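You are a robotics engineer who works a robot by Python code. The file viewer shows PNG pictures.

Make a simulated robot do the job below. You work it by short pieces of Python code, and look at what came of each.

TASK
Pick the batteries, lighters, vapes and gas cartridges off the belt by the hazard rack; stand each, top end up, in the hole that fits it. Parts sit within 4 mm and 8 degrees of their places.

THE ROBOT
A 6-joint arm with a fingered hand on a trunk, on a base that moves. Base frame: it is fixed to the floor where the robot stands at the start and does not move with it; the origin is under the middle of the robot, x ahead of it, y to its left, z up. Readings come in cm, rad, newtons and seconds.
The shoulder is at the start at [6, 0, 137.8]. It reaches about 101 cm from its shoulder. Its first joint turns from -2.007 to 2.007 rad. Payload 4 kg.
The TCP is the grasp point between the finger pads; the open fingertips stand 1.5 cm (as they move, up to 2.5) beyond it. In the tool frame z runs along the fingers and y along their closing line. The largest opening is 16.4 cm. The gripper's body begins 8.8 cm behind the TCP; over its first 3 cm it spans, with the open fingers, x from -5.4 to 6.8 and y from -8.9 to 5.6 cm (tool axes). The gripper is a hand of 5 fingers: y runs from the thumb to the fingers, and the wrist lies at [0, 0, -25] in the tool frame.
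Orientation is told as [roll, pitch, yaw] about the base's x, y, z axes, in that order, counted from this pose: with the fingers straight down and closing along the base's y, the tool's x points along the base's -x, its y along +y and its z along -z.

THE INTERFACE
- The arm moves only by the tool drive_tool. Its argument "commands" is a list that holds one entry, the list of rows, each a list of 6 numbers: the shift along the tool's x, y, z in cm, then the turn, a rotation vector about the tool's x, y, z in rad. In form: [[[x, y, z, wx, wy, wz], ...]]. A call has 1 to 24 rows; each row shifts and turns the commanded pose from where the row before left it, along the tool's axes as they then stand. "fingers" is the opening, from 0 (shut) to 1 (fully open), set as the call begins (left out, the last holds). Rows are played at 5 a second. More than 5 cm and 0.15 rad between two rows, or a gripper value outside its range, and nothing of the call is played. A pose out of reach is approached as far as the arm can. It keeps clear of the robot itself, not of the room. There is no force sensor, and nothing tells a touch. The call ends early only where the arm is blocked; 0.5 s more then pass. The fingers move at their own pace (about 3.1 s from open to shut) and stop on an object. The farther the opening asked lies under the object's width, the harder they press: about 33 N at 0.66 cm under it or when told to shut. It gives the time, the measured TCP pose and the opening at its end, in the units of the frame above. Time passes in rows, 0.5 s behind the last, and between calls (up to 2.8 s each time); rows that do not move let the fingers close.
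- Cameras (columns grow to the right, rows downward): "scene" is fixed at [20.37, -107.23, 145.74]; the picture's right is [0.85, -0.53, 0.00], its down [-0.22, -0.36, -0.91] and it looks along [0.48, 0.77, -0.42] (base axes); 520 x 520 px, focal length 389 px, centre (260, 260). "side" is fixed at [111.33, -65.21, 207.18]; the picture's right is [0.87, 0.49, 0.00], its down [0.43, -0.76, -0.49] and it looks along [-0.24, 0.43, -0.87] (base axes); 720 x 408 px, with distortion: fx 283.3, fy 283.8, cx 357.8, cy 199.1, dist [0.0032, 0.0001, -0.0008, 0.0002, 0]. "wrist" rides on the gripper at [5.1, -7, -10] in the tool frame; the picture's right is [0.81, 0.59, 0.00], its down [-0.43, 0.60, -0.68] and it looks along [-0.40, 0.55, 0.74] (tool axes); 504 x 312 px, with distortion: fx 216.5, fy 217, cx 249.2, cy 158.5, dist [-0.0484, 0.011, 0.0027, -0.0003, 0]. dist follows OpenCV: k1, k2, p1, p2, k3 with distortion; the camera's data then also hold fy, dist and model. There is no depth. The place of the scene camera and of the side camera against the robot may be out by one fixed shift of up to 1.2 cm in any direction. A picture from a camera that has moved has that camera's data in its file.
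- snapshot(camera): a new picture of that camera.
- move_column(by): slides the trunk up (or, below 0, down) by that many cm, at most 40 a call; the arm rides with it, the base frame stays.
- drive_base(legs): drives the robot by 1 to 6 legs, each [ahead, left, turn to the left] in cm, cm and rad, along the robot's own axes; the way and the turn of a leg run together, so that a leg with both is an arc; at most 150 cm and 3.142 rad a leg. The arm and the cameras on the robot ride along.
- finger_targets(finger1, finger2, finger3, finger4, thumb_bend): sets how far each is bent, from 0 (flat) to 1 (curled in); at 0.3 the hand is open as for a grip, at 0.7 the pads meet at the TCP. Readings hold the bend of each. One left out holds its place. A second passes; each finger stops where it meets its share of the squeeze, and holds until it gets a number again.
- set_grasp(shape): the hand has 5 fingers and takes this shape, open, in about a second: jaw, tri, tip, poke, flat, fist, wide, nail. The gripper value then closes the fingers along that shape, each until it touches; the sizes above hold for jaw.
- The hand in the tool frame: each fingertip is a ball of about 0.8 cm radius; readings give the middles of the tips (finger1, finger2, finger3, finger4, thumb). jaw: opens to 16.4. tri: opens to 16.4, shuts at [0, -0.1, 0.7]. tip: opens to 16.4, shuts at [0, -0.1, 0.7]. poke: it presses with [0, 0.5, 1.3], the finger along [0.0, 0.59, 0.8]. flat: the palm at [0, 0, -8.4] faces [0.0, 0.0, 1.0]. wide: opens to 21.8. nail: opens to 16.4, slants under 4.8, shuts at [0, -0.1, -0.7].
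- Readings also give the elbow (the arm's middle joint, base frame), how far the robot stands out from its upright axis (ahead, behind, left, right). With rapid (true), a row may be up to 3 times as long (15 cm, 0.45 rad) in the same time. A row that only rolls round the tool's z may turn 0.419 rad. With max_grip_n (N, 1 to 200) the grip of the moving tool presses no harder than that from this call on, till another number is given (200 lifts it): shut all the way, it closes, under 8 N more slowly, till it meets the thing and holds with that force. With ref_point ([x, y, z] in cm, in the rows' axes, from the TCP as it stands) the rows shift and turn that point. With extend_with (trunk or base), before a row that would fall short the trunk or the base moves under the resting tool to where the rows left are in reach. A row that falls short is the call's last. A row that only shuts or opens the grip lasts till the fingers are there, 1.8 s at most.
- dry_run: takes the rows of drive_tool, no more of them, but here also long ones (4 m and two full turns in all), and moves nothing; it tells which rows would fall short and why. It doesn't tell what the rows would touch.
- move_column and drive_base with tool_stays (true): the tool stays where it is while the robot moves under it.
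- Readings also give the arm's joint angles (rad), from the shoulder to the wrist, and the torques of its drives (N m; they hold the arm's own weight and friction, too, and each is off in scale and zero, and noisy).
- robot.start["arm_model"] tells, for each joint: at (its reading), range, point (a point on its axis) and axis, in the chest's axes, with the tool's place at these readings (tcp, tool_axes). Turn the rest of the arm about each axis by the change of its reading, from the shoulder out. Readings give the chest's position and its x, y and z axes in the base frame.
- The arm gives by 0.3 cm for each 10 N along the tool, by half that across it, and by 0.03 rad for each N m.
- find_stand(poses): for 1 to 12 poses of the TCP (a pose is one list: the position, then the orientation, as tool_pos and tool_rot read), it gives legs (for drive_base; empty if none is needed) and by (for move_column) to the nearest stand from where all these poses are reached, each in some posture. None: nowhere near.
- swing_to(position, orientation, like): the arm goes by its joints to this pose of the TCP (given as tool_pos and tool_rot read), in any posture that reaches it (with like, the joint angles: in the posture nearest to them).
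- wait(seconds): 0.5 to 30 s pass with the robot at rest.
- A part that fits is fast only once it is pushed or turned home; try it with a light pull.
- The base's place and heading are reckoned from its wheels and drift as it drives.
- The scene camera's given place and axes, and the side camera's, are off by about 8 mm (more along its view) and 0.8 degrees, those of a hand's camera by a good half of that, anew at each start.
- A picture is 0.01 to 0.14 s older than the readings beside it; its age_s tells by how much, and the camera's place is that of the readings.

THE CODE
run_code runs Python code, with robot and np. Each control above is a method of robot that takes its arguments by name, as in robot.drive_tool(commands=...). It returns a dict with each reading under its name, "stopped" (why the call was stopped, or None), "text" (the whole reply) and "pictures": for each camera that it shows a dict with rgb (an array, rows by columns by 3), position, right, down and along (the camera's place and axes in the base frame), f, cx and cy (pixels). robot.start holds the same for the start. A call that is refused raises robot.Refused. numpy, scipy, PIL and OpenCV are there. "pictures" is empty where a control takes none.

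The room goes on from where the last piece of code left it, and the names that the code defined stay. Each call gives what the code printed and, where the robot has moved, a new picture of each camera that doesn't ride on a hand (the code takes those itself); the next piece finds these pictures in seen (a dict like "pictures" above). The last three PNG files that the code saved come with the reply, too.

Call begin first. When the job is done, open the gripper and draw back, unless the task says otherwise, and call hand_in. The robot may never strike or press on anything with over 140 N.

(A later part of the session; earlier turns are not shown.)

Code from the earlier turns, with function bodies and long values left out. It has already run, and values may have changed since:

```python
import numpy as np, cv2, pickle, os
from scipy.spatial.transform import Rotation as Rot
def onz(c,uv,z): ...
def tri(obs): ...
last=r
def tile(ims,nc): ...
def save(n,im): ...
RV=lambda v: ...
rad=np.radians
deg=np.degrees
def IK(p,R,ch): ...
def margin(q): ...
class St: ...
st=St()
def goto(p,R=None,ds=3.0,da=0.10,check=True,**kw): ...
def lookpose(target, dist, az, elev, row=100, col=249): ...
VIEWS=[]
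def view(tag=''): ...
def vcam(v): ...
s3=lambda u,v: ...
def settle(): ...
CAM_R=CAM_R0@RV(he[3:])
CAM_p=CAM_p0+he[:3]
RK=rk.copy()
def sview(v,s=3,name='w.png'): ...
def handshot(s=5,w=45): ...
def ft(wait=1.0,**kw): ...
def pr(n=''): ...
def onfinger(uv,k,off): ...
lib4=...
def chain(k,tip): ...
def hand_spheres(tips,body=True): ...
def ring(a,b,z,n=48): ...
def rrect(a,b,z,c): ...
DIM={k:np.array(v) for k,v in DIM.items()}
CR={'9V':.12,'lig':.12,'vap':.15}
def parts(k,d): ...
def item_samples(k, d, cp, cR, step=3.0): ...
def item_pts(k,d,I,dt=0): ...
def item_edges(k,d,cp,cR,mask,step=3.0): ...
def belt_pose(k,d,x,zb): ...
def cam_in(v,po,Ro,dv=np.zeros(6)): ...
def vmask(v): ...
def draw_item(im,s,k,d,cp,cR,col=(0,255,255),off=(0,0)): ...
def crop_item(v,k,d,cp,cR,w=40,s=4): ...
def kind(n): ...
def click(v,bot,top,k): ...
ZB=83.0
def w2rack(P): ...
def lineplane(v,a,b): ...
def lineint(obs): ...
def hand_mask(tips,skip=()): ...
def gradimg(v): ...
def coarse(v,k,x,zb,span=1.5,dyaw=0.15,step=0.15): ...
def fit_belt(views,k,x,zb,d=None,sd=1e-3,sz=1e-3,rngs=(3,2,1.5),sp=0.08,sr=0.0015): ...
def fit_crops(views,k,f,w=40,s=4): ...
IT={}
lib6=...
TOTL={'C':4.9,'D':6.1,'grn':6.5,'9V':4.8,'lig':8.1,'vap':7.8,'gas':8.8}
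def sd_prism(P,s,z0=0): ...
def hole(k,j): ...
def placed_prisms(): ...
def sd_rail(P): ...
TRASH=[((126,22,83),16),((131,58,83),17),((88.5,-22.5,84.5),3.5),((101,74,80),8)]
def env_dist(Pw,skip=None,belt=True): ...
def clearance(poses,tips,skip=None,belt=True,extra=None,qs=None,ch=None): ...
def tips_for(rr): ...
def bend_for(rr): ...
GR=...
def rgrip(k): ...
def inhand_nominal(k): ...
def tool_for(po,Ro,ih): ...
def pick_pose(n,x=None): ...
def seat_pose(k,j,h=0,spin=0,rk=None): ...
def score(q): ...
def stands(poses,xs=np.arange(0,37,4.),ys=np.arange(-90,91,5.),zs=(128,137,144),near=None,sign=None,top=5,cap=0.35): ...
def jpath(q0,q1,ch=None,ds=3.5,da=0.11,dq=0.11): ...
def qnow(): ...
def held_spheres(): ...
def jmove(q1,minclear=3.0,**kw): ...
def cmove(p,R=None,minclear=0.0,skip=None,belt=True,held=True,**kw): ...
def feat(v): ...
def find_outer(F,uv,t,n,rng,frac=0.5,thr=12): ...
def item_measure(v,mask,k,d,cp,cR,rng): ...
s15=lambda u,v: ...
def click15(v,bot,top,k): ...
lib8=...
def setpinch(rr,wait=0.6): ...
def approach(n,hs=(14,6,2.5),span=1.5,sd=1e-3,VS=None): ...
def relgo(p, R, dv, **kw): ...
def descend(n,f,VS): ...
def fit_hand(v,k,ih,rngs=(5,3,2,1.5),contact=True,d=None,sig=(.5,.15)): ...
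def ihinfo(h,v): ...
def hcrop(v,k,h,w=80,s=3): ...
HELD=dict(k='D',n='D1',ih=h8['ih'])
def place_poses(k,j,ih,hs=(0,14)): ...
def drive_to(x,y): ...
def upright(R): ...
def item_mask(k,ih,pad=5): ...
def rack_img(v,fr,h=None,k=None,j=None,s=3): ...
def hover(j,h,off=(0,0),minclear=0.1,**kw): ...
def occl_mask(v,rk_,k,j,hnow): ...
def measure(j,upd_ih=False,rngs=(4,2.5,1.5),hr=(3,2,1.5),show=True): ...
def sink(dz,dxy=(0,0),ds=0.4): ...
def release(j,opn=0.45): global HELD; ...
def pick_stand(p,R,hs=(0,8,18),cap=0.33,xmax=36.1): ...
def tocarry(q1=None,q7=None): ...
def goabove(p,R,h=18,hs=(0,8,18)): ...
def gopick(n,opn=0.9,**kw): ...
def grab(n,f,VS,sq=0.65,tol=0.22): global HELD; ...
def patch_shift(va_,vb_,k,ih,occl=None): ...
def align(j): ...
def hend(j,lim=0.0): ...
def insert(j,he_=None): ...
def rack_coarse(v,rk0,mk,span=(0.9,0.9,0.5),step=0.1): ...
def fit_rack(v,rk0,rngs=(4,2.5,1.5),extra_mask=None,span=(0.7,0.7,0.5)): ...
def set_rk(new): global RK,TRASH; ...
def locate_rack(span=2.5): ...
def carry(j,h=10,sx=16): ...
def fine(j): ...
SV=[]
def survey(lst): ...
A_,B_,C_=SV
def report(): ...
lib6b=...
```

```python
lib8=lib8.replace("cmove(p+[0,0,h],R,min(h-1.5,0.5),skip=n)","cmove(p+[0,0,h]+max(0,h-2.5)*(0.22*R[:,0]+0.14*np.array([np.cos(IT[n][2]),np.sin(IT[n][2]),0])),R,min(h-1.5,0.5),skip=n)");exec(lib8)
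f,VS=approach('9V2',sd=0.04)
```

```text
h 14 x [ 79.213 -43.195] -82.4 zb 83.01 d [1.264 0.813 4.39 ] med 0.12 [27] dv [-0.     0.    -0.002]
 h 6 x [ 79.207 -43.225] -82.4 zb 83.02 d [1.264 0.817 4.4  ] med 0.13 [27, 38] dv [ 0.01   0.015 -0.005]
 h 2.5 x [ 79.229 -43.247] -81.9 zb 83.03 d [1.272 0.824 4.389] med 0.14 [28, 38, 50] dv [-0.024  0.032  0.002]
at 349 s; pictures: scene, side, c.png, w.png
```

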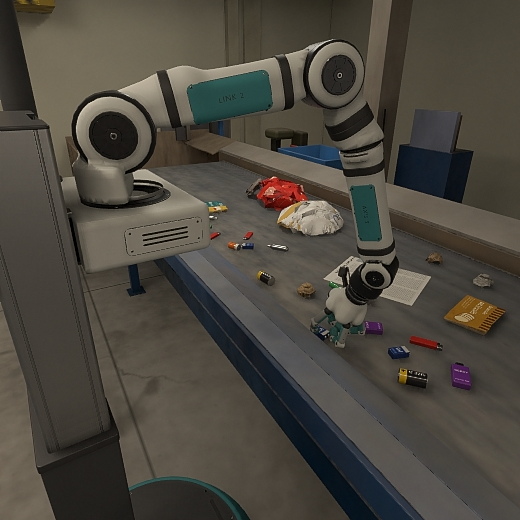

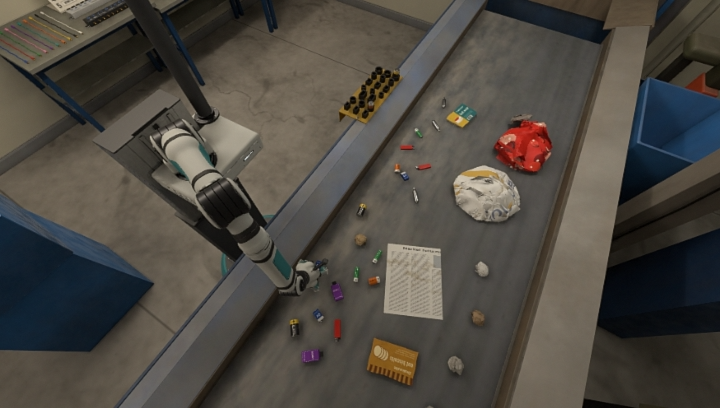

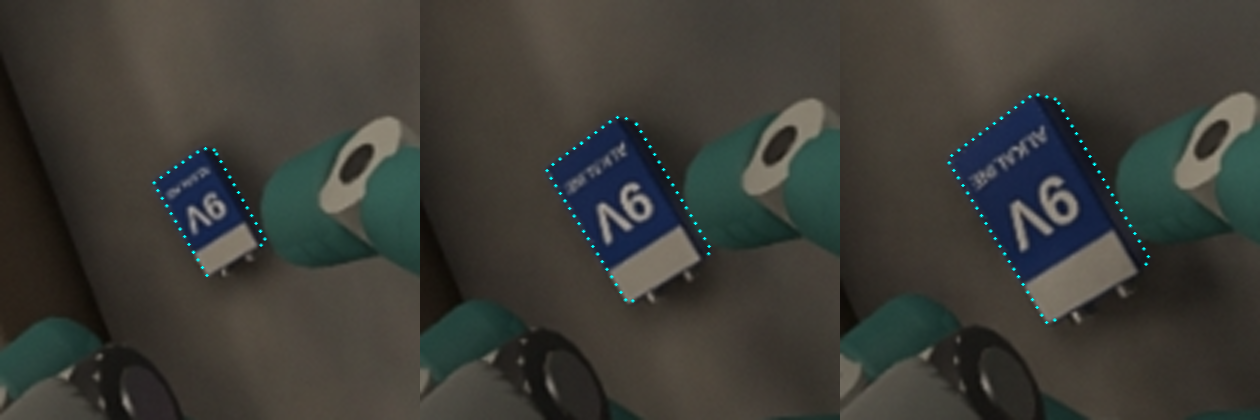

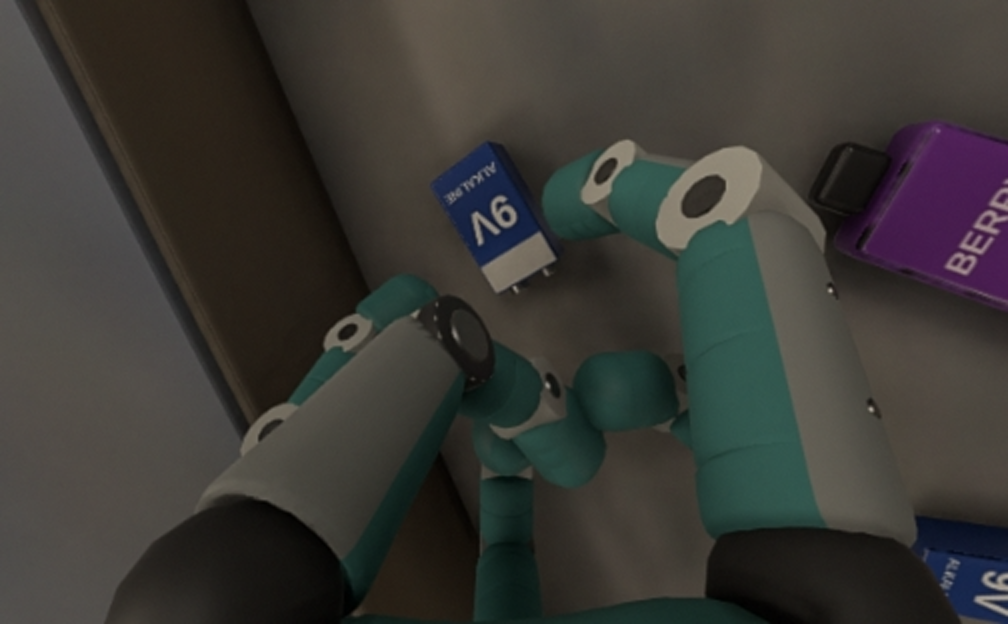

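```python
CR['9V']=0.05;CR['vap']=0.25
f=fit_belt(VS,'9V',f['x'],ZB,sd=0.04,sz=0.1);print(f['d'],f['zb'],f['med'])
DIM['9V']=np.array([1.255,.81,4.39]);f=fit_belt(VS,'9V',f['x'],ZB,sz=0.1)
h=grab('9V2',f,VS)
```

```text
[1.26  0.819 4.395] 83.0075093600619 0.13174514657042766
 at grasp: err world [-0.033 -0.071  0.047] tool x -0.042 n 63 med 0.15
 shut 352.8 fingers [0.64, 0.75, 0.76, 0.64, 1.0] [[1.82, -0.5, 0.81], [1.58, 2.19, -3.14], [-1.54, 2.08, -3.24], [-1.75, -0.5, 0.73], [0.02, 2.78, -3.98]]
  tilt 29.2 side 1.0 spin -0.1 pinch in item [0.01 0.06 3.28] bottom [-0.03 -3.33  2.42] med 0.12 n 43 sd [0.036 0.045 0.086 0.034 0.013]
  tilt 30.7 side 0.9 spin -0.2 pinch in item [0.05 0.04 3.32] bottom [-0.04 -3.24  2.54] med 0.09 n 42 sd [0.037 0.043 0.09  0.033 0.013]
 lifted 354.4 fingers [0.64, 0.75, 0.76, 0.64, 1.0] [[1.88, -0.39, 0.75], [1.58, 2.19, -3.14], [-1.54, 2.08, -3.24], [-1.74, -0.43, 0.87], [0.02, 2.78, -3.98]]
at 354 s; pictures: scene, side, g.png
```

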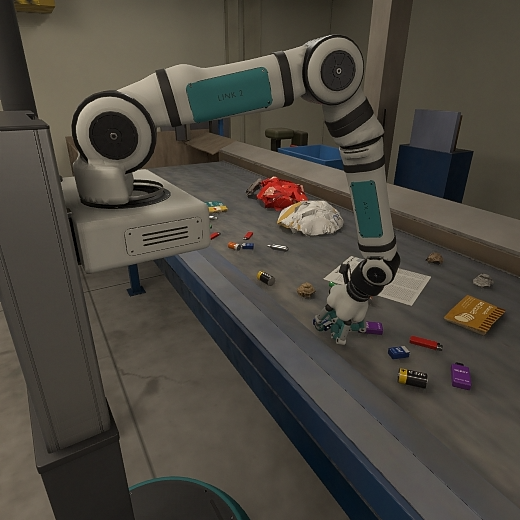

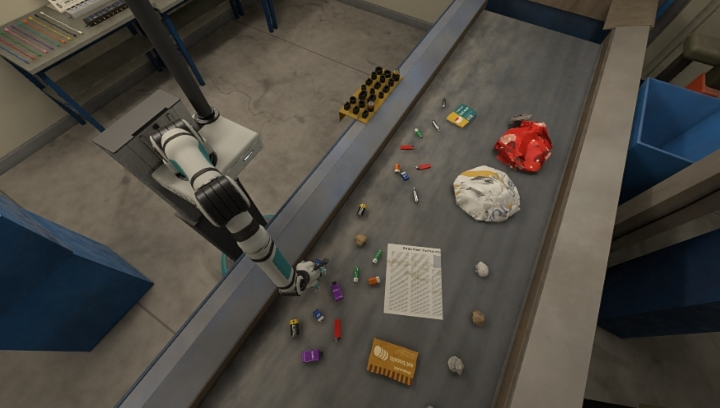

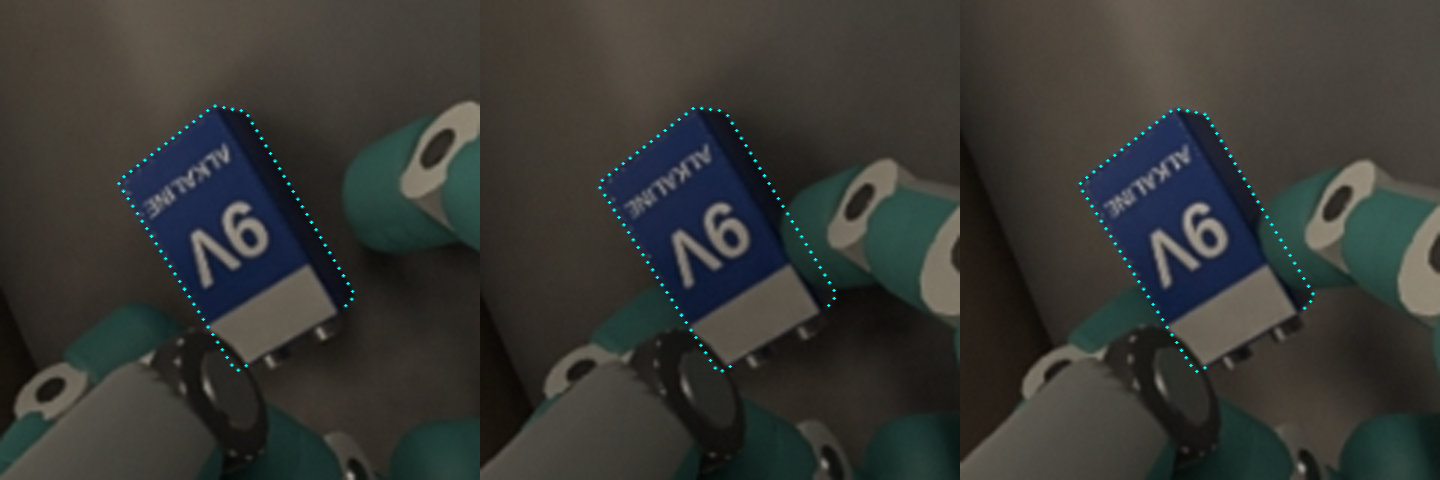

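```python
lib4b=lib4[lib4.index('def item_samples'):lib4.index('def item_pts')].replace("if pj_!=pi: ok&=","if pj_!=pi and k=='gas': ok&=");exec(lib4b)
lib17 = r'''
def align(j):
    k=HELD['k'];top=hole(k,j)[5]
    v=view('hover');h=fit_hand(v,k,HELD['ih'],rngs=(6,4,2.5,1.5),sig=(.2,.15));ps=patch_shift(HELD['v'],v,k,HELD['ih']);print(' ',ihinfo(h,v),ps)
    im0=hcrop(v,k,h,75,3);save('a.png',im0)
    assert h['n']>25 and h['med']<0.5,'in-hand fit poor'
    HELD['ih0']=HELD['ih'];HELD['ih']=blend(HELD['ih'],h['ih'],0.5) if ps and ps[1]==0 and ps[2]==0 else h['ih'];HELD['v']=v;HELD['rk']=RK.copy()
    hover(j,top+2.6,ds=1.5);m=measure(j,show=False)
    if not m['good']: save('w.png',rack_img(m['v'],m['fr'],m['h'],k,s=2));raise RuntimeError('rack fit poor')
    if m['h']['n']>25 and m['h']['med']<0.4: HELD['ih']=blend(HELD['ih'],m['h']['ih'],0.33)
    im1=hcrop(m['v'],k,m['h'],75,3);m=fine(j)
    save('a.png',tile([im0,im1,hcrop(m['v'],k,m['h'],75,3)],3));return m
def blend(a,b,t): return a[0]+(b[0]-a[0])*t,a[1]@RV(t*Rot.from_matrix(a[1].T@b[1]).as_rotvec())
'''
exec(lib17)
for vv in VIEWS[-3:]: print(ihinfo(fit_hand(vv,'9V',HELD['ih'],contact=vv is not VIEWS[-3]),vv))
HELD['ih']=fit_hand(VIEWS[-1],'9V',HELD['ih'])['ih']
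carry(2);m=align(2);print(hend(2))
```

```text
tilt 29.9 side 0.6 spin -1.6 pinch in item [0.08 0.42 3.15] bottom [-0.1  -3.46  2.62] med 0.13 n 74 sd [0.022 0.03  0.043 0.026 0.01 ]
tilt 30.9 side 1.4 spin -1.2 pinch in item [0.04 0.1  3.3 ] bottom [-0.08 -3.28  2.55] med 0.12 n 54 sd [0.021 0.032 0.043 0.029 0.012]
tilt 31.9 side 1.1 spin -0.8 pinch in item [0.07 0.07 3.33] bottom [-0.07 -3.2   2.63] med 0.15 n 54 sd [0.022 0.032 0.042 0.029 0.012]
  rack at [ 0.337  0.06  -0.096  0.    -0.    -0.007] n 647 inl 0.98 sc 4.9
 carry {'rail': 13.57, 'plate': 13.07, 'belt': 93.0, 'sleeve': 10.93, 'placed': 11.86, 'trash': 42.67, 'item': 34.8} [-1.237  0.846  0.     1.648 -1.426  0.96   2.391]
  tilt 31.6 side 0.8 spin 0.6 pinch in item [-0.02  0.11  3.29] bottom [-0.04 -3.18  2.62] med 0.10 n 50 sd [0.025 0.037 0.056 0.031 0.013] (0.82, 0, 0)
  e0 [ 0.24 -0.05  4.82] slip [ 0.06 -0.02  0.01] lean [-0.9  0.6] spin -0.7 | rack n 176 inl 0.91 sc 4.8 y [-0.15  0.11 -0.06] | tilt 32.4 side 1.3 spin 0.4 pinch in item [-0.02  0.13  3.29] bottom [-0.07 -3.15  2.67] med 0.13 n 51
  e0 [ 0.01 -0.07  3.14] slip [ 0.01  0.   -0.  ] lean [-0.  0.] spin -1.0 | rack n 182 inl 0.95 sc 4.7 y [0.09 0.04 0.14] | tilt 31.9 side 1.1 spin 0.9 pinch in item [-0.02  0.12  3.3 ] bottom [-0.06 -3.17  2.65] med 0.10 n 51
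1.9499999999999997
at 376 s; pictures: scene, side, w.png, a.png
```

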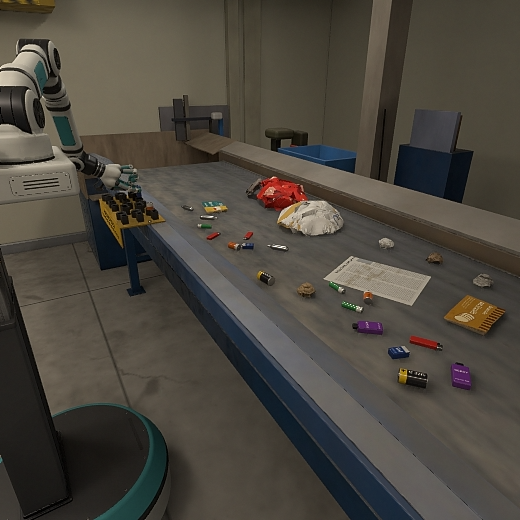

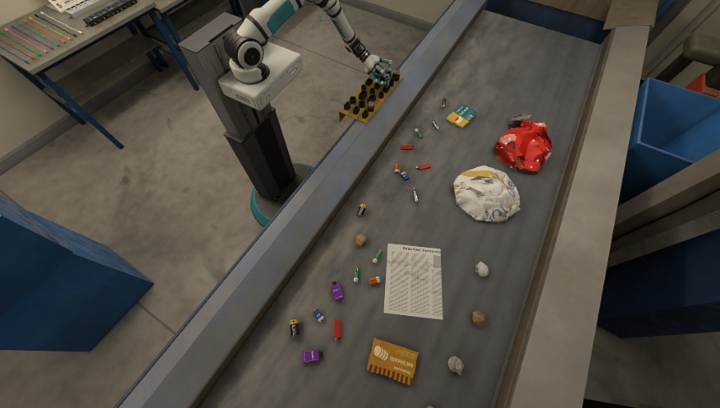

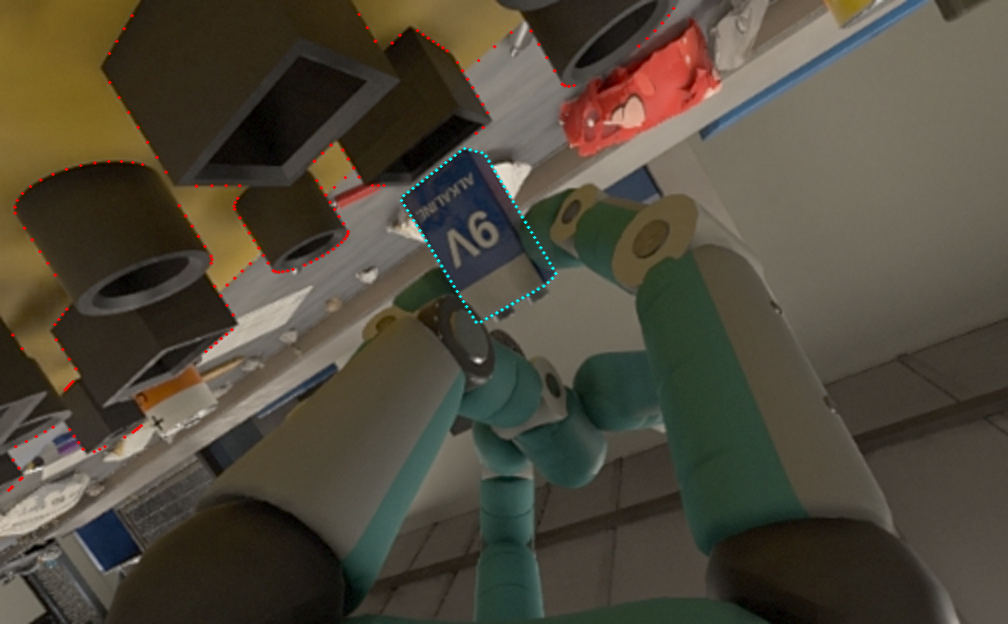

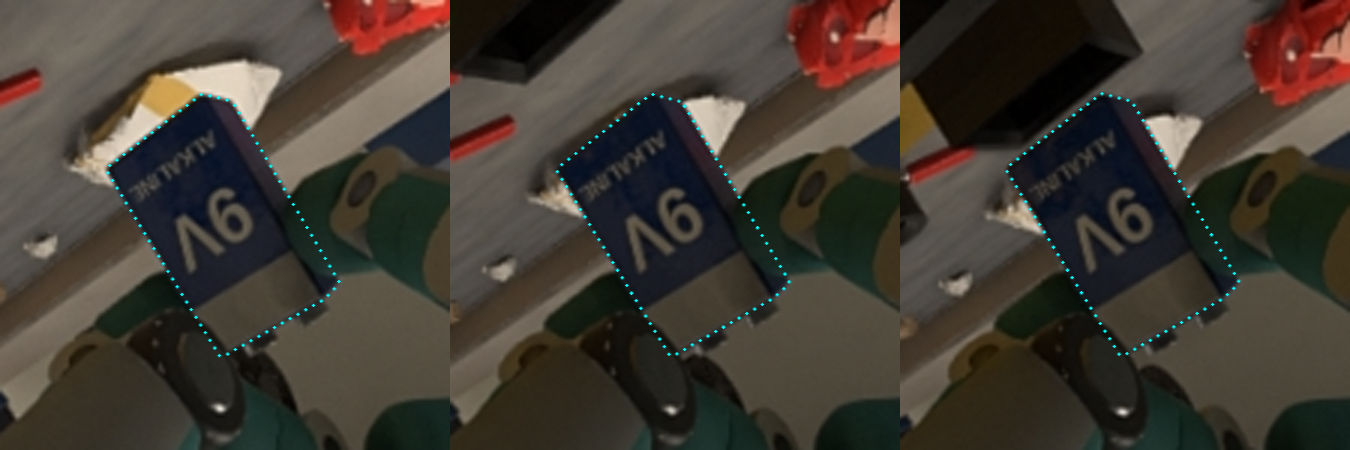

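```python
lib18 = r'''
def lean_pose(k,j,h,lean,rk=None):
    rk=RK if rk is None else rk;top=hole(k,j)[5];d=max(0,(top-0.2-h)/2)
    pc,Rs=seat_pose(k,j,h+d,rk=rk);Rl=RV(RV(rk[3:])[:,1]*rad(lean))@Rs;return pc-Rl[:,2]*d,Rl
def hend(j,lean=0,lim=0.0):
    k=HELD['k']
    for h in np.arange(0.25,3.2,0.1):
        cl=clearance([tool_for(*lean_pose(k,j,h,lean),HELD['ih'])],tips_for(rgrip(k)+0.2))
        if min(cl.values())>lim: return round(h,2)
    return 9
def insert(j,steps):
    k=HELD['k'];top=hole(k,j)[5];m=HELD['m'];v0=m['v'];ims=[]
    for h,lean in steps:
        p,R=tool_for(*lean_pose(k,j,h,lean,HELD['rk']),HELD['ih']);cmove(p,R,minclear=-0.15,held=False,ds=0.4,da=0.025);settle()
        m=measure(j,show=False);HELD['m']=m
        ps=patch_shift(v0,m['v'],k,HELD['ih'],occl_mask(m['v'],HELD['rk'],k,j,h));print('  h',round(h,2),lean,'patch',ps,'tq',last['joint torques'][1],last['joint torques'][5])
        im=rack_img(m['v'],m['fr'],s=2);draw_item(im,2,k,DIM[k],HELD['ih'][1].T@(CAM_p-HELD['ih'][0]),HELD['ih'][1].T@CAM_R);ims.append(im[:440,100:850]);save('i.png',tile(ims,2))
        if abs(m['e0'][2]-h)>0.35 or (ps is not None and (max(abs(ps[1]),abs(ps[2]))>2 or ps[0]<0.6)): print('CHECK: may be caught');return False
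    return True
def worst(j,h,lean):
    k=HELD['k'];p,R=tool_for(*lean_pose(k,j,h,lean),HELD['ih']);S=hand_spheres(tips_for(rgrip(k)+0.2));D=env_dist(p+S[:,:3]@R.T)
    d=np.min([D[a] for a in D],0)-S[:,3];return [(int(S[i,4]),int(S[i,5]),round(float(d[i]),2)) for i in np.argsort(d)[:4]]
'''
exec(lib18)
for l in (0,2,4,6,8,10): print(l,hend(2,l),worst(2,1.0,l))
```

```text
0 1.95 [(6, 0, -0.73), (0, 2, 0.56), (0, 2, 0.71), (3, 3, 0.9)]
2 1.45 [(6, 0, -0.39), (0, 2, 0.57), (0, 2, 0.71), (3, 3, 0.91)]
4 1.05 [(6, 0, 0.0), (0, 2, 0.58), (0, 2, 0.71), (3, 3, 0.92)]
6 0.65 [(6, 0, 0.42), (0, 2, 0.59), (0, 2, 0.71), (3, 3, 0.93)]
8 0.25 [(0, 2, 0.6), (0, 2, 0.71), (6, 0, 0.84), (3, 3, 0.93)]
10 0.25 [(0, 2, 0.61), (0, 2, 0.71), (3, 3, 0.93), (0, 2, 0.96)]
at 376 s; pictures: none, as the robot has not moved
```

```python
ok=insert(2,[(1.85,3),(0.95,5.5)])
```

```text
e0 [-0.13  0.1   1.77] slip [ 0.09 -0.03  0.01] lean [1.7 0.5] spin -0.2 | rack n 193 inl 0.97 sc 4.8 y [-0.14 -0.1   0.  ] | tilt 33.4 side 1.5 spin 0.5 pinch in item [-0.02  0.12  3.29] bottom [-0.09 -3.11  2.71] med 0.17 n 23
  h 1.85 3 patch (0.94, 0, 0) tq -23.77 1.26
  e0 [-0.01  0.12  0.97] slip [-0.01 -0.02  0.01] lean [ 5.2 -0.1] spin -0.5 | rack n 209 inl 0.96 sc 4.8 y [ 0.14 -0.04 -0.05] | tilt 32.0 side 1.0 spin 0.3 pinch in item [0.01 0.1  3.29] bottom [-0.09 -3.17  2.63] med 0.35 n 14
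  h 0.95 5.5 patch (0.91, 0, 0) tq -24.21 1.16
at 379 s; pictures: scene, side, i.png
```

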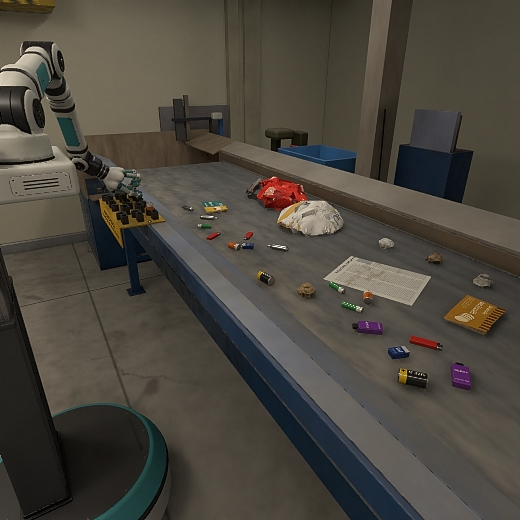

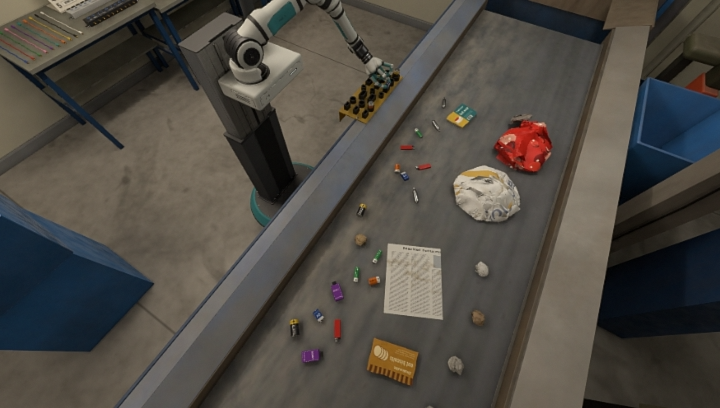

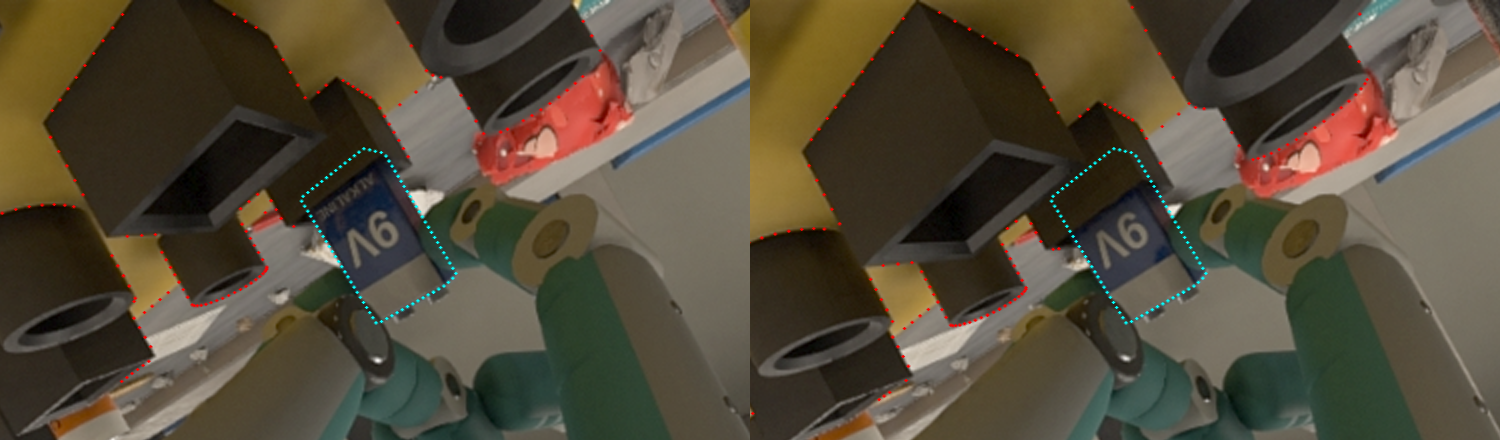

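```python
release(2)
def worst_pick(n):
    k=kind(n);p,R=pick_pose(n);S=hand_spheres(tips_for(rgrip(k)+0.8));D=env_dist(p+S[:,:3]@R.T,n)
    return {a:[(int(S[i,4]),int(S[i,5]),round(float((d-S[:,3])[i]),2)) for i in np.argsort(d-S[:,3])[:2]] for a,d in D.items() if (d-S[:,3]).min()<1}
for gr in [(27,4.9,0.13),(24,4.9,0.13),(24,4.5,0.13),(20,4.9,0.13)]:
    GR['grn']=gr;print(gr,worst_pick('grn1'))
report()
```

```text
open 380.7 fingers [0.61, 0.75, 0.76, 0.61, 1.0] [[2.49, -0.82, 0.64], [1.58, 2.19, -3.14], [-1.54, 2.08, -3.24], [-2.59, -0.8, 0.65], [0.02, 2.78, -3.98]]
(27, 4.9, 0.13) {'rail': [(1, 1, -0.02), (1, 0, 0.21)], 'belt': [(0, 3, 0.3), (3, 3, 0.3)]}
(24, 4.9, 0.13) {'rail': [(1, 1, 0.11), (1, 0, 0.38)], 'belt': [(0, 3, 0.29), (3, 3, 0.29)]}
(24, 4.5, 0.13) {'rail': [(1, 1, 0.43), (1, 0, 0.69)], 'belt': [(0, 3, 0.29), (3, 3, 0.29)]}
(20, 4.9, 0.13) {'rail': [(1, 1, 0.31), (1, 0, 0.62)], 'belt': [(0, 3, 0.27), (3, 3, 0.27)]}
C1 [88.6 20.7] -69.0 {'belt': 0.51, 'item': -0.59} (array([26.,  8.]), np.float64(0.41))
lig1 [86.9 36.8] 28.0 {'belt': 0.18} (array([36., 16.]), np.float64(0.34))
grn1 [88.9 49.2] 139.0 {'rail': 0.31, 'belt': 0.27} (array([28., 12.]), np.float64(0.34))
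gas2 [95.2 58.7] -43.0 {'belt': 0.44} (array([36., 40.]), np.float64(0.34))
lig2 [100.4  29.3] -138.0 {'belt': 0.18, 'item': 0.29} (array([22., 28.]), np.float64(0.33))
9V1 [93.8 18.6] 144.0 {'belt': 0.38, 'item': -0.72} (array([16.,  8.]), np.float64(0.36))
gas3 [102.4  10.3] 123.0 {'belt': 0.44, 'item': 0.37} (array([26., 12.]), np.float64(0.34))
D2 [ 83.4 -10.2] 97.0 {'belt': 0.79} (array([16.,  8.]), np.float64(0.55))
grn3 [ 95.5 -38.7] -69.0 {'belt': 0.27, 'item': 0.01} (array([ 36., -20.]), np.float64(0.34))
C3 [103.5 -37.5] 43.0 {'belt': 0.51} None
lig3 [ 98.9 -61.1] -60.0 {'belt': 0.18, 'item': 0.7} (array([ 36., -68.]), np.float64(0.35))
grn2 [ 99.9 -26.9] -93.0 {'belt': 0.27, 'item': 0.04} (array([ 36., -12.]), np.float64(0.43))
9V3 [ 89.6 -60.3] -22.0 {'belt': 0.38, 'item': -0.63} (array([ 36., -68.]), np.float64(0.33))
vap1 [ 91.8 -49. ] 138.0 {'belt': 0.23} (array([ 12., -48.]), np.float64(0.33))
vap2 [ 94.4 -73.8] 35.0 {'belt': 0.23, 'item': -0.02} (array([ 36., -64.]), np.float64(0.3))
D3 [ 83.9 -68.5] 128.0 {'belt': 0.79} (array([ 16., -64.]), np.float64(0.34))
gas1 [92.7 79.3] 100.0 {'belt': 0.44} (array([36., 52.]), np.float64(0.37))
at 384 s; pictures: scene, side, r.png
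```

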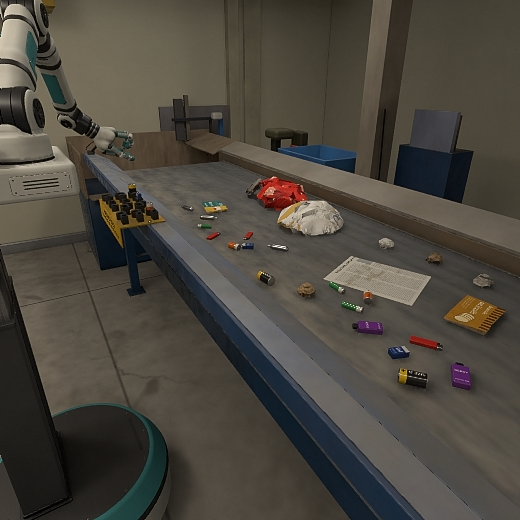

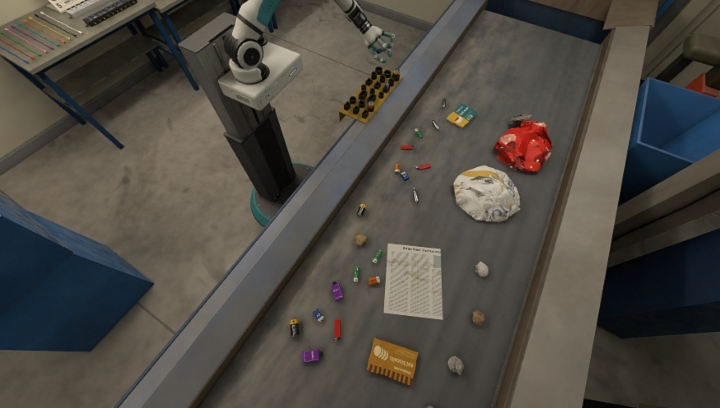

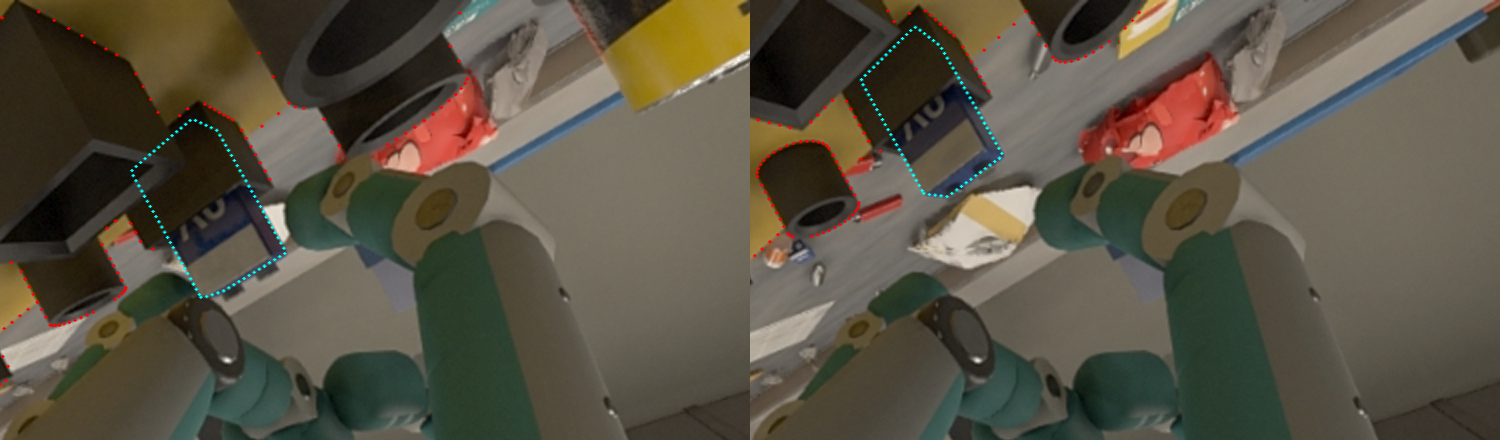

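```python
GR['grn']=(28,4.4,0.15);print(worst_pick('grn1'))
f,VS=gopick('grn1',sd=0.04);print(worst_pick('grn1'))
```

```text
{'rail': [(1, 1, 0.34), (1, 0, 0.56)], 'belt': [(0, 3, 0.32), (3, 3, 0.32)]}
grn1 {'rail': 0.34, 'plate': 9.66, 'belt': 0.34, 'sleeve': 9.95, 'placed': 9.49, 'trash': 13.62, 'item': 5.08}
 stand [ 26.    16.   137.78   0.  ] 0.39 [-0.736  1.502  0.     0.993 -0.763  0.741 -1.089]
 h 14 x [88.9   49.358] 143.0 zb 82.98 d [0.907 0.905 6.277] med 0.09 [37] dv [-0.     0.     0.005]
 h 6 x [88.852 49.439] 143.0 zb 82.97 d [0.912 0.905 6.262] med 0.11 [36, 54] dv [ 0.024 -0.055  0.004]
Traceback (most recent call last):
  File "code53", line 3, in <module>
    f,VS=gopick('grn1',sd=0.04);print(worst_pick('grn1'))
         ~~~~~~^^^^^^^^^^^^^^^^
RuntimeError: too close {'rail': 0.05, 'plate': 10.8, 'belt': 2.81, 'sleeve': 10.73, 'placed': 9.89, 'trash': 14.52, 'item': 5.94}
at 401 s; pictures: scene, side
```

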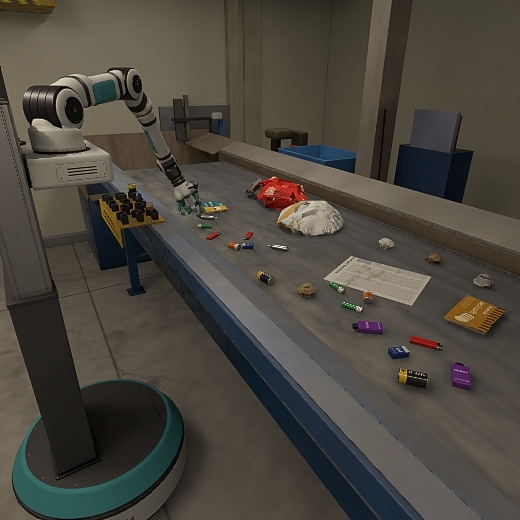

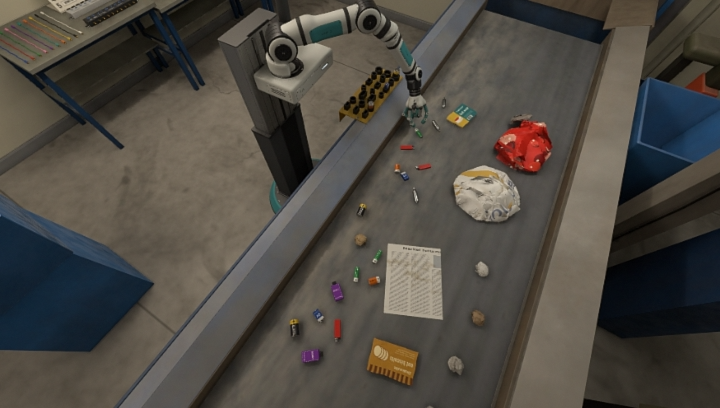

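```python
lib19 = r'''
class usegrasp:
    def __init__(s,k,g): s.k,s.g=k,g
    def __enter__(s): s.old=GR[s.k];GR[s.k]=s.g
    def __exit__(s,*a): GR[s.k]=s.old
def setdown(x,th=0):
    global HELD
    k=HELD['k'];n=HELD['n'];p,R=tool_for(*belt_pose(k,DIM[k],x,ZB),HELD['ih'])
    cmove(p+[0,0,4],R,minclear=0.5,skip=n,ds=2.0);cmove(p+[0,0,0.8],R,minclear=0.1,skip=n,held=False,ds=1.0);settle()
    goto(p+[0,0,0.02],R,ds=0.4);settle();setpinch(rgrip(k)+0.8,wait=0.5);HELD=None;IT[n]=np.array(x,float)
    goto(st.p+[0,0,5],ds=1.2);settle();v=view(n);sc,x1=coarse(v,k,IT[n],ZB,1.5,0.2);f=fit_belt([v],k,x1,ZB);IT[n]=f['x']
    print(' set down',round(sc,1),f['x'][:2],deg(f['x'][2]).round(1),f['n'],f['med'].round(2));save('s.png',fit_crops([v],k,f,80,3)[0])
'''
exec(lib19)
n='grn1';x0=IT[n].copy();xt=np.array([95.0,46.0,rad(143)]);IT[n]=xt;print(worst_pick(n));IT[n]=x0
with usegrasp('grn',(0,3.15,0.12)):
    print(worst_pick(n));p,R=pick_pose(n);print(cmove(st.p+[1,0,5],minclear=0.5,skip=n),cmove(p+[0,0,9],R,minclear=2,skip=n))
    f,VS=approach(n,hs=(6,2.5),VS=[VIEWS[-2],VIEWS[-1]])
```

```text
{'belt': [(0, 3, 0.32), (3, 3, 0.32)]}
{'belt': [(0, 3, 0.17), (3, 3, 0.17)]}
{'rail': 1.93, 'plate': 11.01, 'belt': 7.78, 'sleeve': 12.48, 'placed': 11.9, 'trash': 17.28, 'item': 9.7} {'rail': 5.77, 'plate': 12.04, 'belt': 9.1, 'sleeve': 13.59, 'placed': 14.73, 'trash': 17.67, 'item': 10.12}
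 h 6 x [88.883 49.446] 142.9 zb 82.99 d [0.905 0.905 6.3  ] med 0.12 [37, 54, 63] dv [-0.048 -0.014 -0.033]
 h 2.5 x [88.85  49.425] 143.0 zb 83.06 d [0.905 0.905 6.3  ] med 0.12 [37, 55, 63, 67] dv [ 0.055  0.019 -0.046]
at 406 s; pictures: scene, side, c.png, w.png
```

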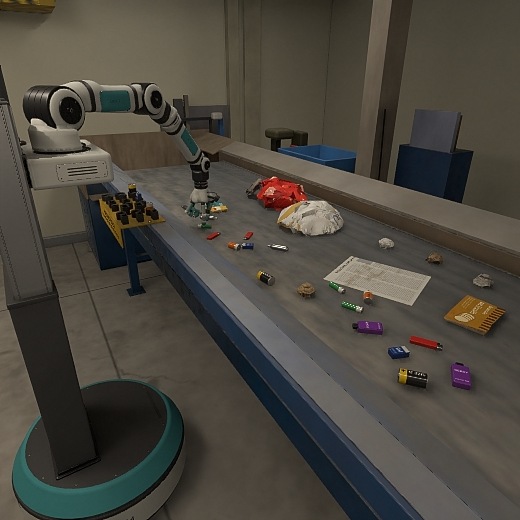

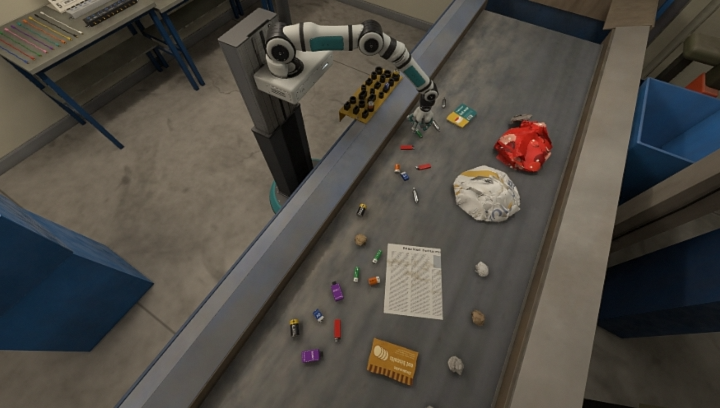

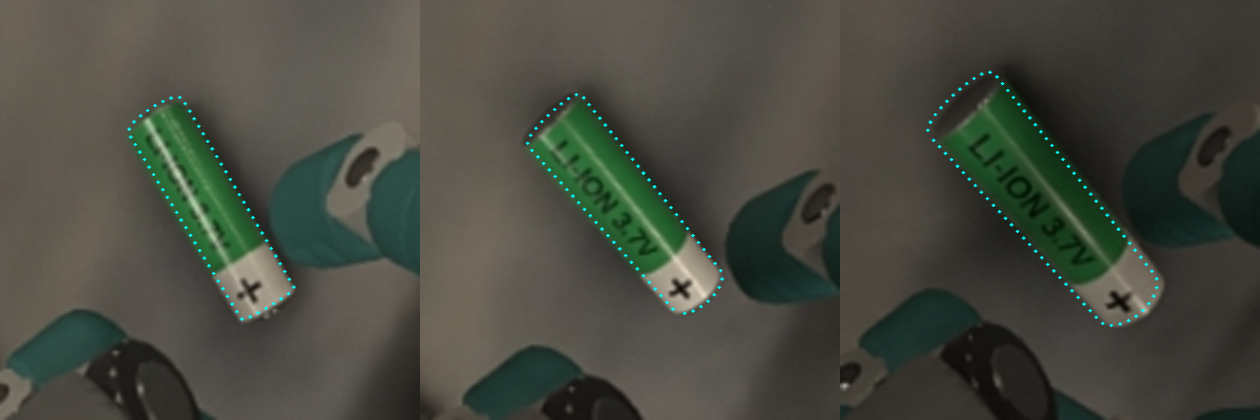

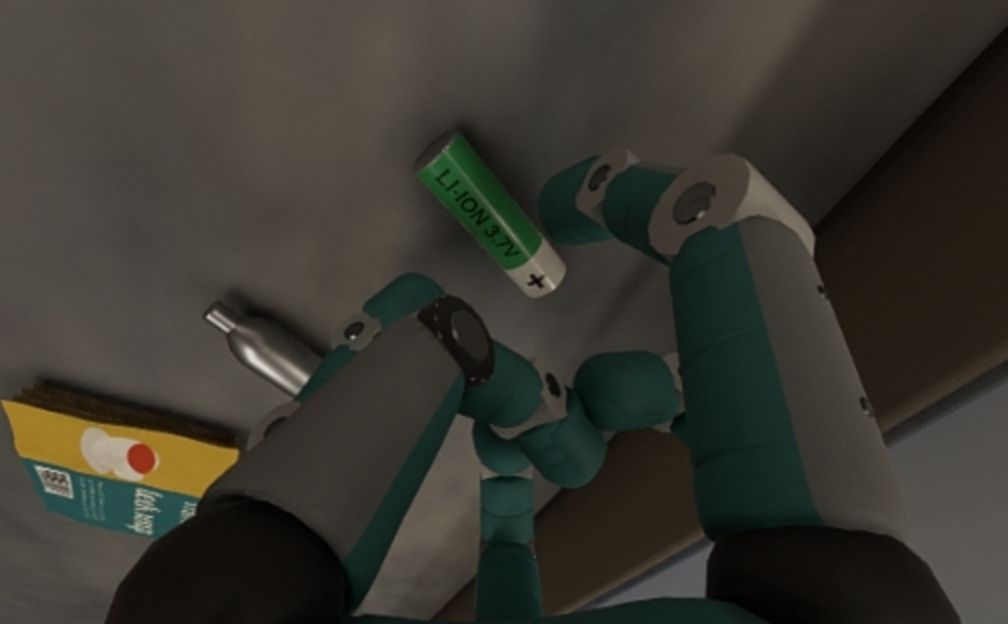

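```python
with usegrasp('grn',(0,3.15,0.12)):
    grab(n,f,VS);setdown(xt)
p,R=pick_pose(n);cmove(p+[0,0,9],R,minclear=2,skip=n)
f,VS=approach(n,hs=(10,5,2.5));print(worst_pick(n))
```

```text
at grasp: err world [ 0.033  0.11  -0.08 ] tool x -0.108 n 81 med 0.14
 shut 409.3 fingers [0.66, 0.75, 0.76, 0.66, 1.0] [[1.4, -0.26, 0.83], [1.58, 2.19, -3.14], [-1.54, 2.08, -3.24], [-1.37, -0.34, 0.83], [0.02, 2.78, -3.98]]
  tilt -1.2 side -0.3 spin -0.0 pinch in item [-0.04 -0.02  3.21] bottom [ 0.07 -3.51  0.75] med 0.14 n 58 sd [0.032 0.017 0.072 0.014 0.007]
  tilt -0.9 side 0.1 spin -0.0 pinch in item [-0.03  0.03  3.19] bottom [ 0.03 -3.49  0.81] med 0.18 n 50 sd [0.035 0.021 0.075 0.016 0.007]
 lifted 410.9 fingers [0.66, 0.75, 0.76, 0.66, 1.0] [[1.4, -0.26, 0.83], [1.58, 2.19, -3.14], [-1.54, 2.08, -3.24], [-1.37, -0.34, 0.83], [0.02, 2.78, -3.98]]
 set down 9.8 [95.259 46.018] 142.8 [59] 0.15
 h 10 x [95.273 46.025] 142.7 zb 82.99 d [0.905 0.905 6.3  ] med 0.09 [43] dv [-0.    -0.     0.004]
 h 5 x [95.288 46.062] 142.7 zb 82.89 d [0.905 0.905 6.3  ] med 0.13 [43, 57] dv [ 0.006 -0.016  0.035]
 h 2.5 x [95.305 46.061] 142.5 zb 82.91 d [0.905 0.905 6.3  ] med 0.15 [43, 57, 66] dv [-0.032 -0.004 -0.024]
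{'belt': [(0, 3, 0.32), (3, 3, 0.32)]}
at 425 s; pictures: scene, side, s.png, c.png, w.png
```

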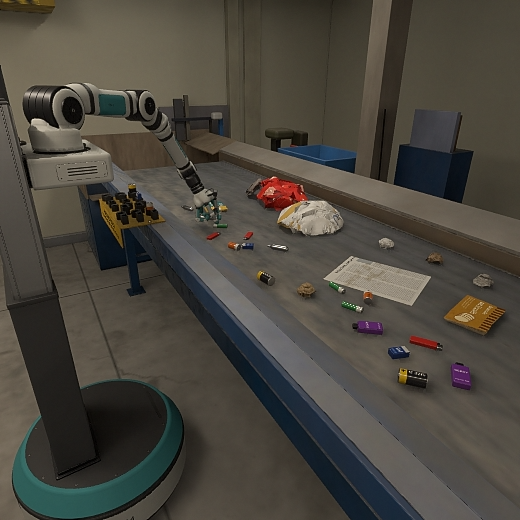

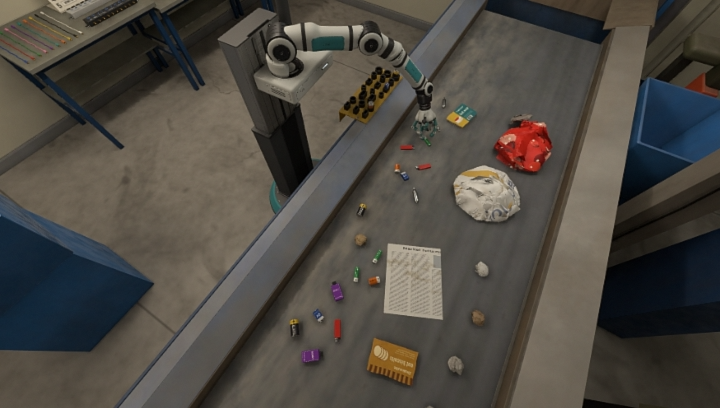

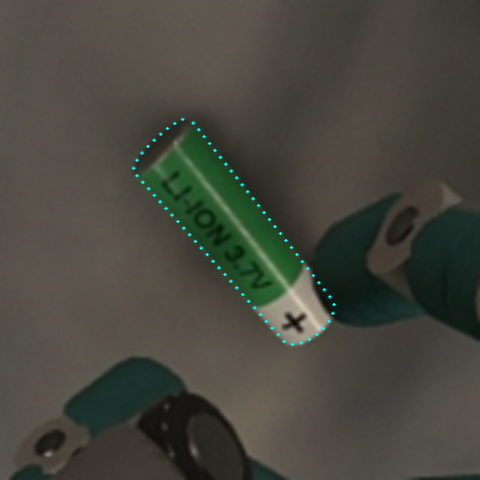

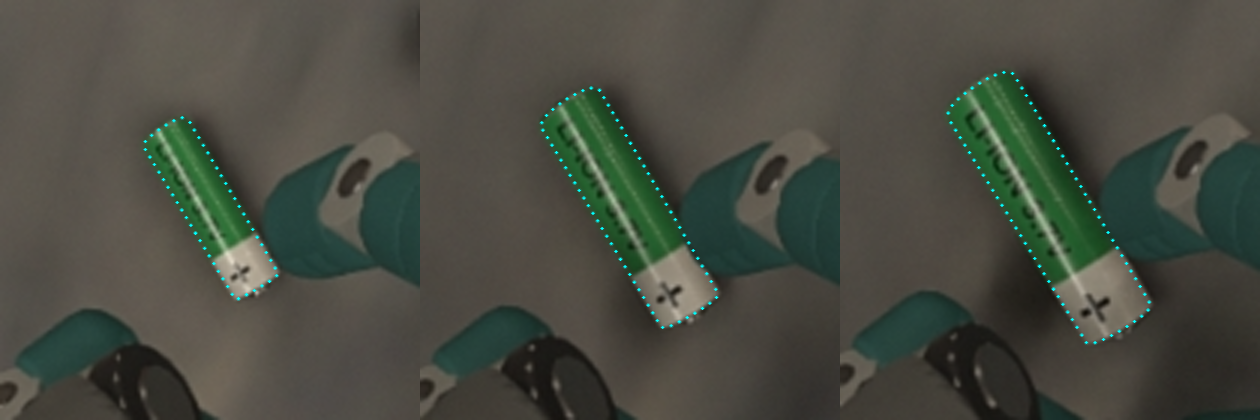

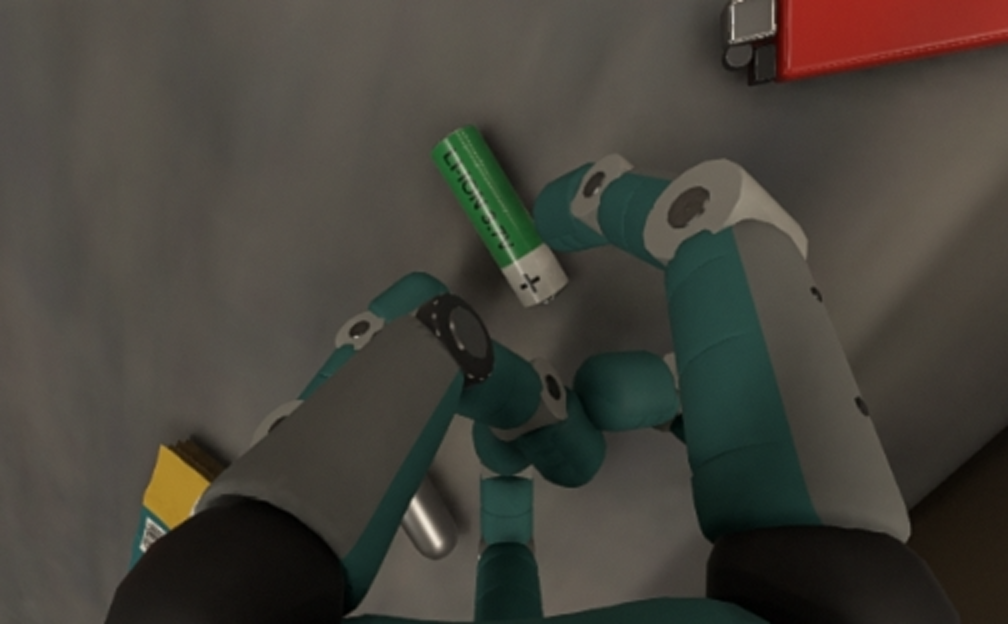

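```python
GR['grn']=(28,5.1,0.2)
grab(n,f,VS);carry(2);m=align(2)
for l in (0,2,4): print(l,hend(2,l),worst(2,0.6,l))
```

```text
at grasp: err world [-0.112  0.086  0.089] tool x 0.001 n 95 med 0.22
 shut 428.1 fingers [0.66, 0.75, 0.76, 0.65, 1.0] [[1.4, -0.43, 0.93], [1.58, 2.19, -3.14], [-1.54, 2.08, -3.24], [-1.49, -0.4, 0.94], [0.02, 2.78, -3.98]]
  tilt 29.9 side 0.9 spin 0.2 pinch in item [-0.04  0.    4.99] bottom [-0.09 -4.74  3.43] med 0.29 n 66 sd [0.028 0.028 0.062 0.017 0.009]
  tilt 38.2 side 4.5 spin -0.2 pinch in item [-0.05  0.01  4.98] bottom [-0.21 -4.33  3.83] med 0.23 n 64 sd [0.036 0.034 0.084 0.021 0.01 ]
 lifted 429.7 fingers [0.65, 0.75, 0.76, 0.67, 1.0] [[1.56, -0.35, 0.81], [1.58, 2.19, -3.14], [-1.54, 2.08, -3.24], [-1.31, -0.51, 0.69], [0.02, 2.78, -3.98]]
  rack at [-0.125  0.076 -0.075  0.001 -0.    -0.003] n 564 inl 0.96 sc 5.0
 carry {'rail': 13.75, 'plate': 13.25, 'belt': 39.92, 'sleeve': 10.95, 'placed': 9.76, 'trash': 45.09, 'item': 36.72} [-1.21   0.775  0.     1.655 -1.318  0.853  2.306]
  tilt 37.3 side 5.5 spin -0.2 pinch in item [-0.07  0.01  4.99] bottom [-0.27 -4.44  3.73] med 0.28 n 67 sd [0.031 0.03  0.067 0.018 0.009] (0.76, -2, 0)
  e0 [ 0.02 -0.13  4.9 ] slip [ 0.02 -0.   -0.02] lean [-0.1  0.3] spin -0.1 | rack n 177 inl 0.95 sc 4.8 y [ 0.03 -0.12  0.07] | tilt 37.6 side 5.5 spin -0.2 pinch in item [-0.06  0.    5.01] bottom [-0.27 -4.44  3.76] med 0.28 n 66
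  e0 [0.05 0.08 3.19] slip [-0.03  0.02  0.  ] lean [ 0.  -0.2] spin -0.1 | rack n 177 inl 0.92 sc 4.8 y [0.01 0.05 0.03] | tilt 37.1 side 5.3 spin -0.1 pinch in item [-0.07 -0.    4.99] bottom [-0.25 -4.46  3.72] med 0.34 n 65
0 0.25 [(0, 2, 1.02), (3, 2, 1.29), (0, 2, 1.3), (3, 2, 1.37)]
2 0.25 [(0, 2, 1.01), (0, 2, 1.32), (3, 2, 1.35), (0, 1, 1.37)]
4 0.25 [(0, 2, 1.02), (0, 2, 1.33), (0, 1, 1.35), (3, 2, 1.4)]
at 450 s; pictures: scene, side, g.png, w.png, a.png
```

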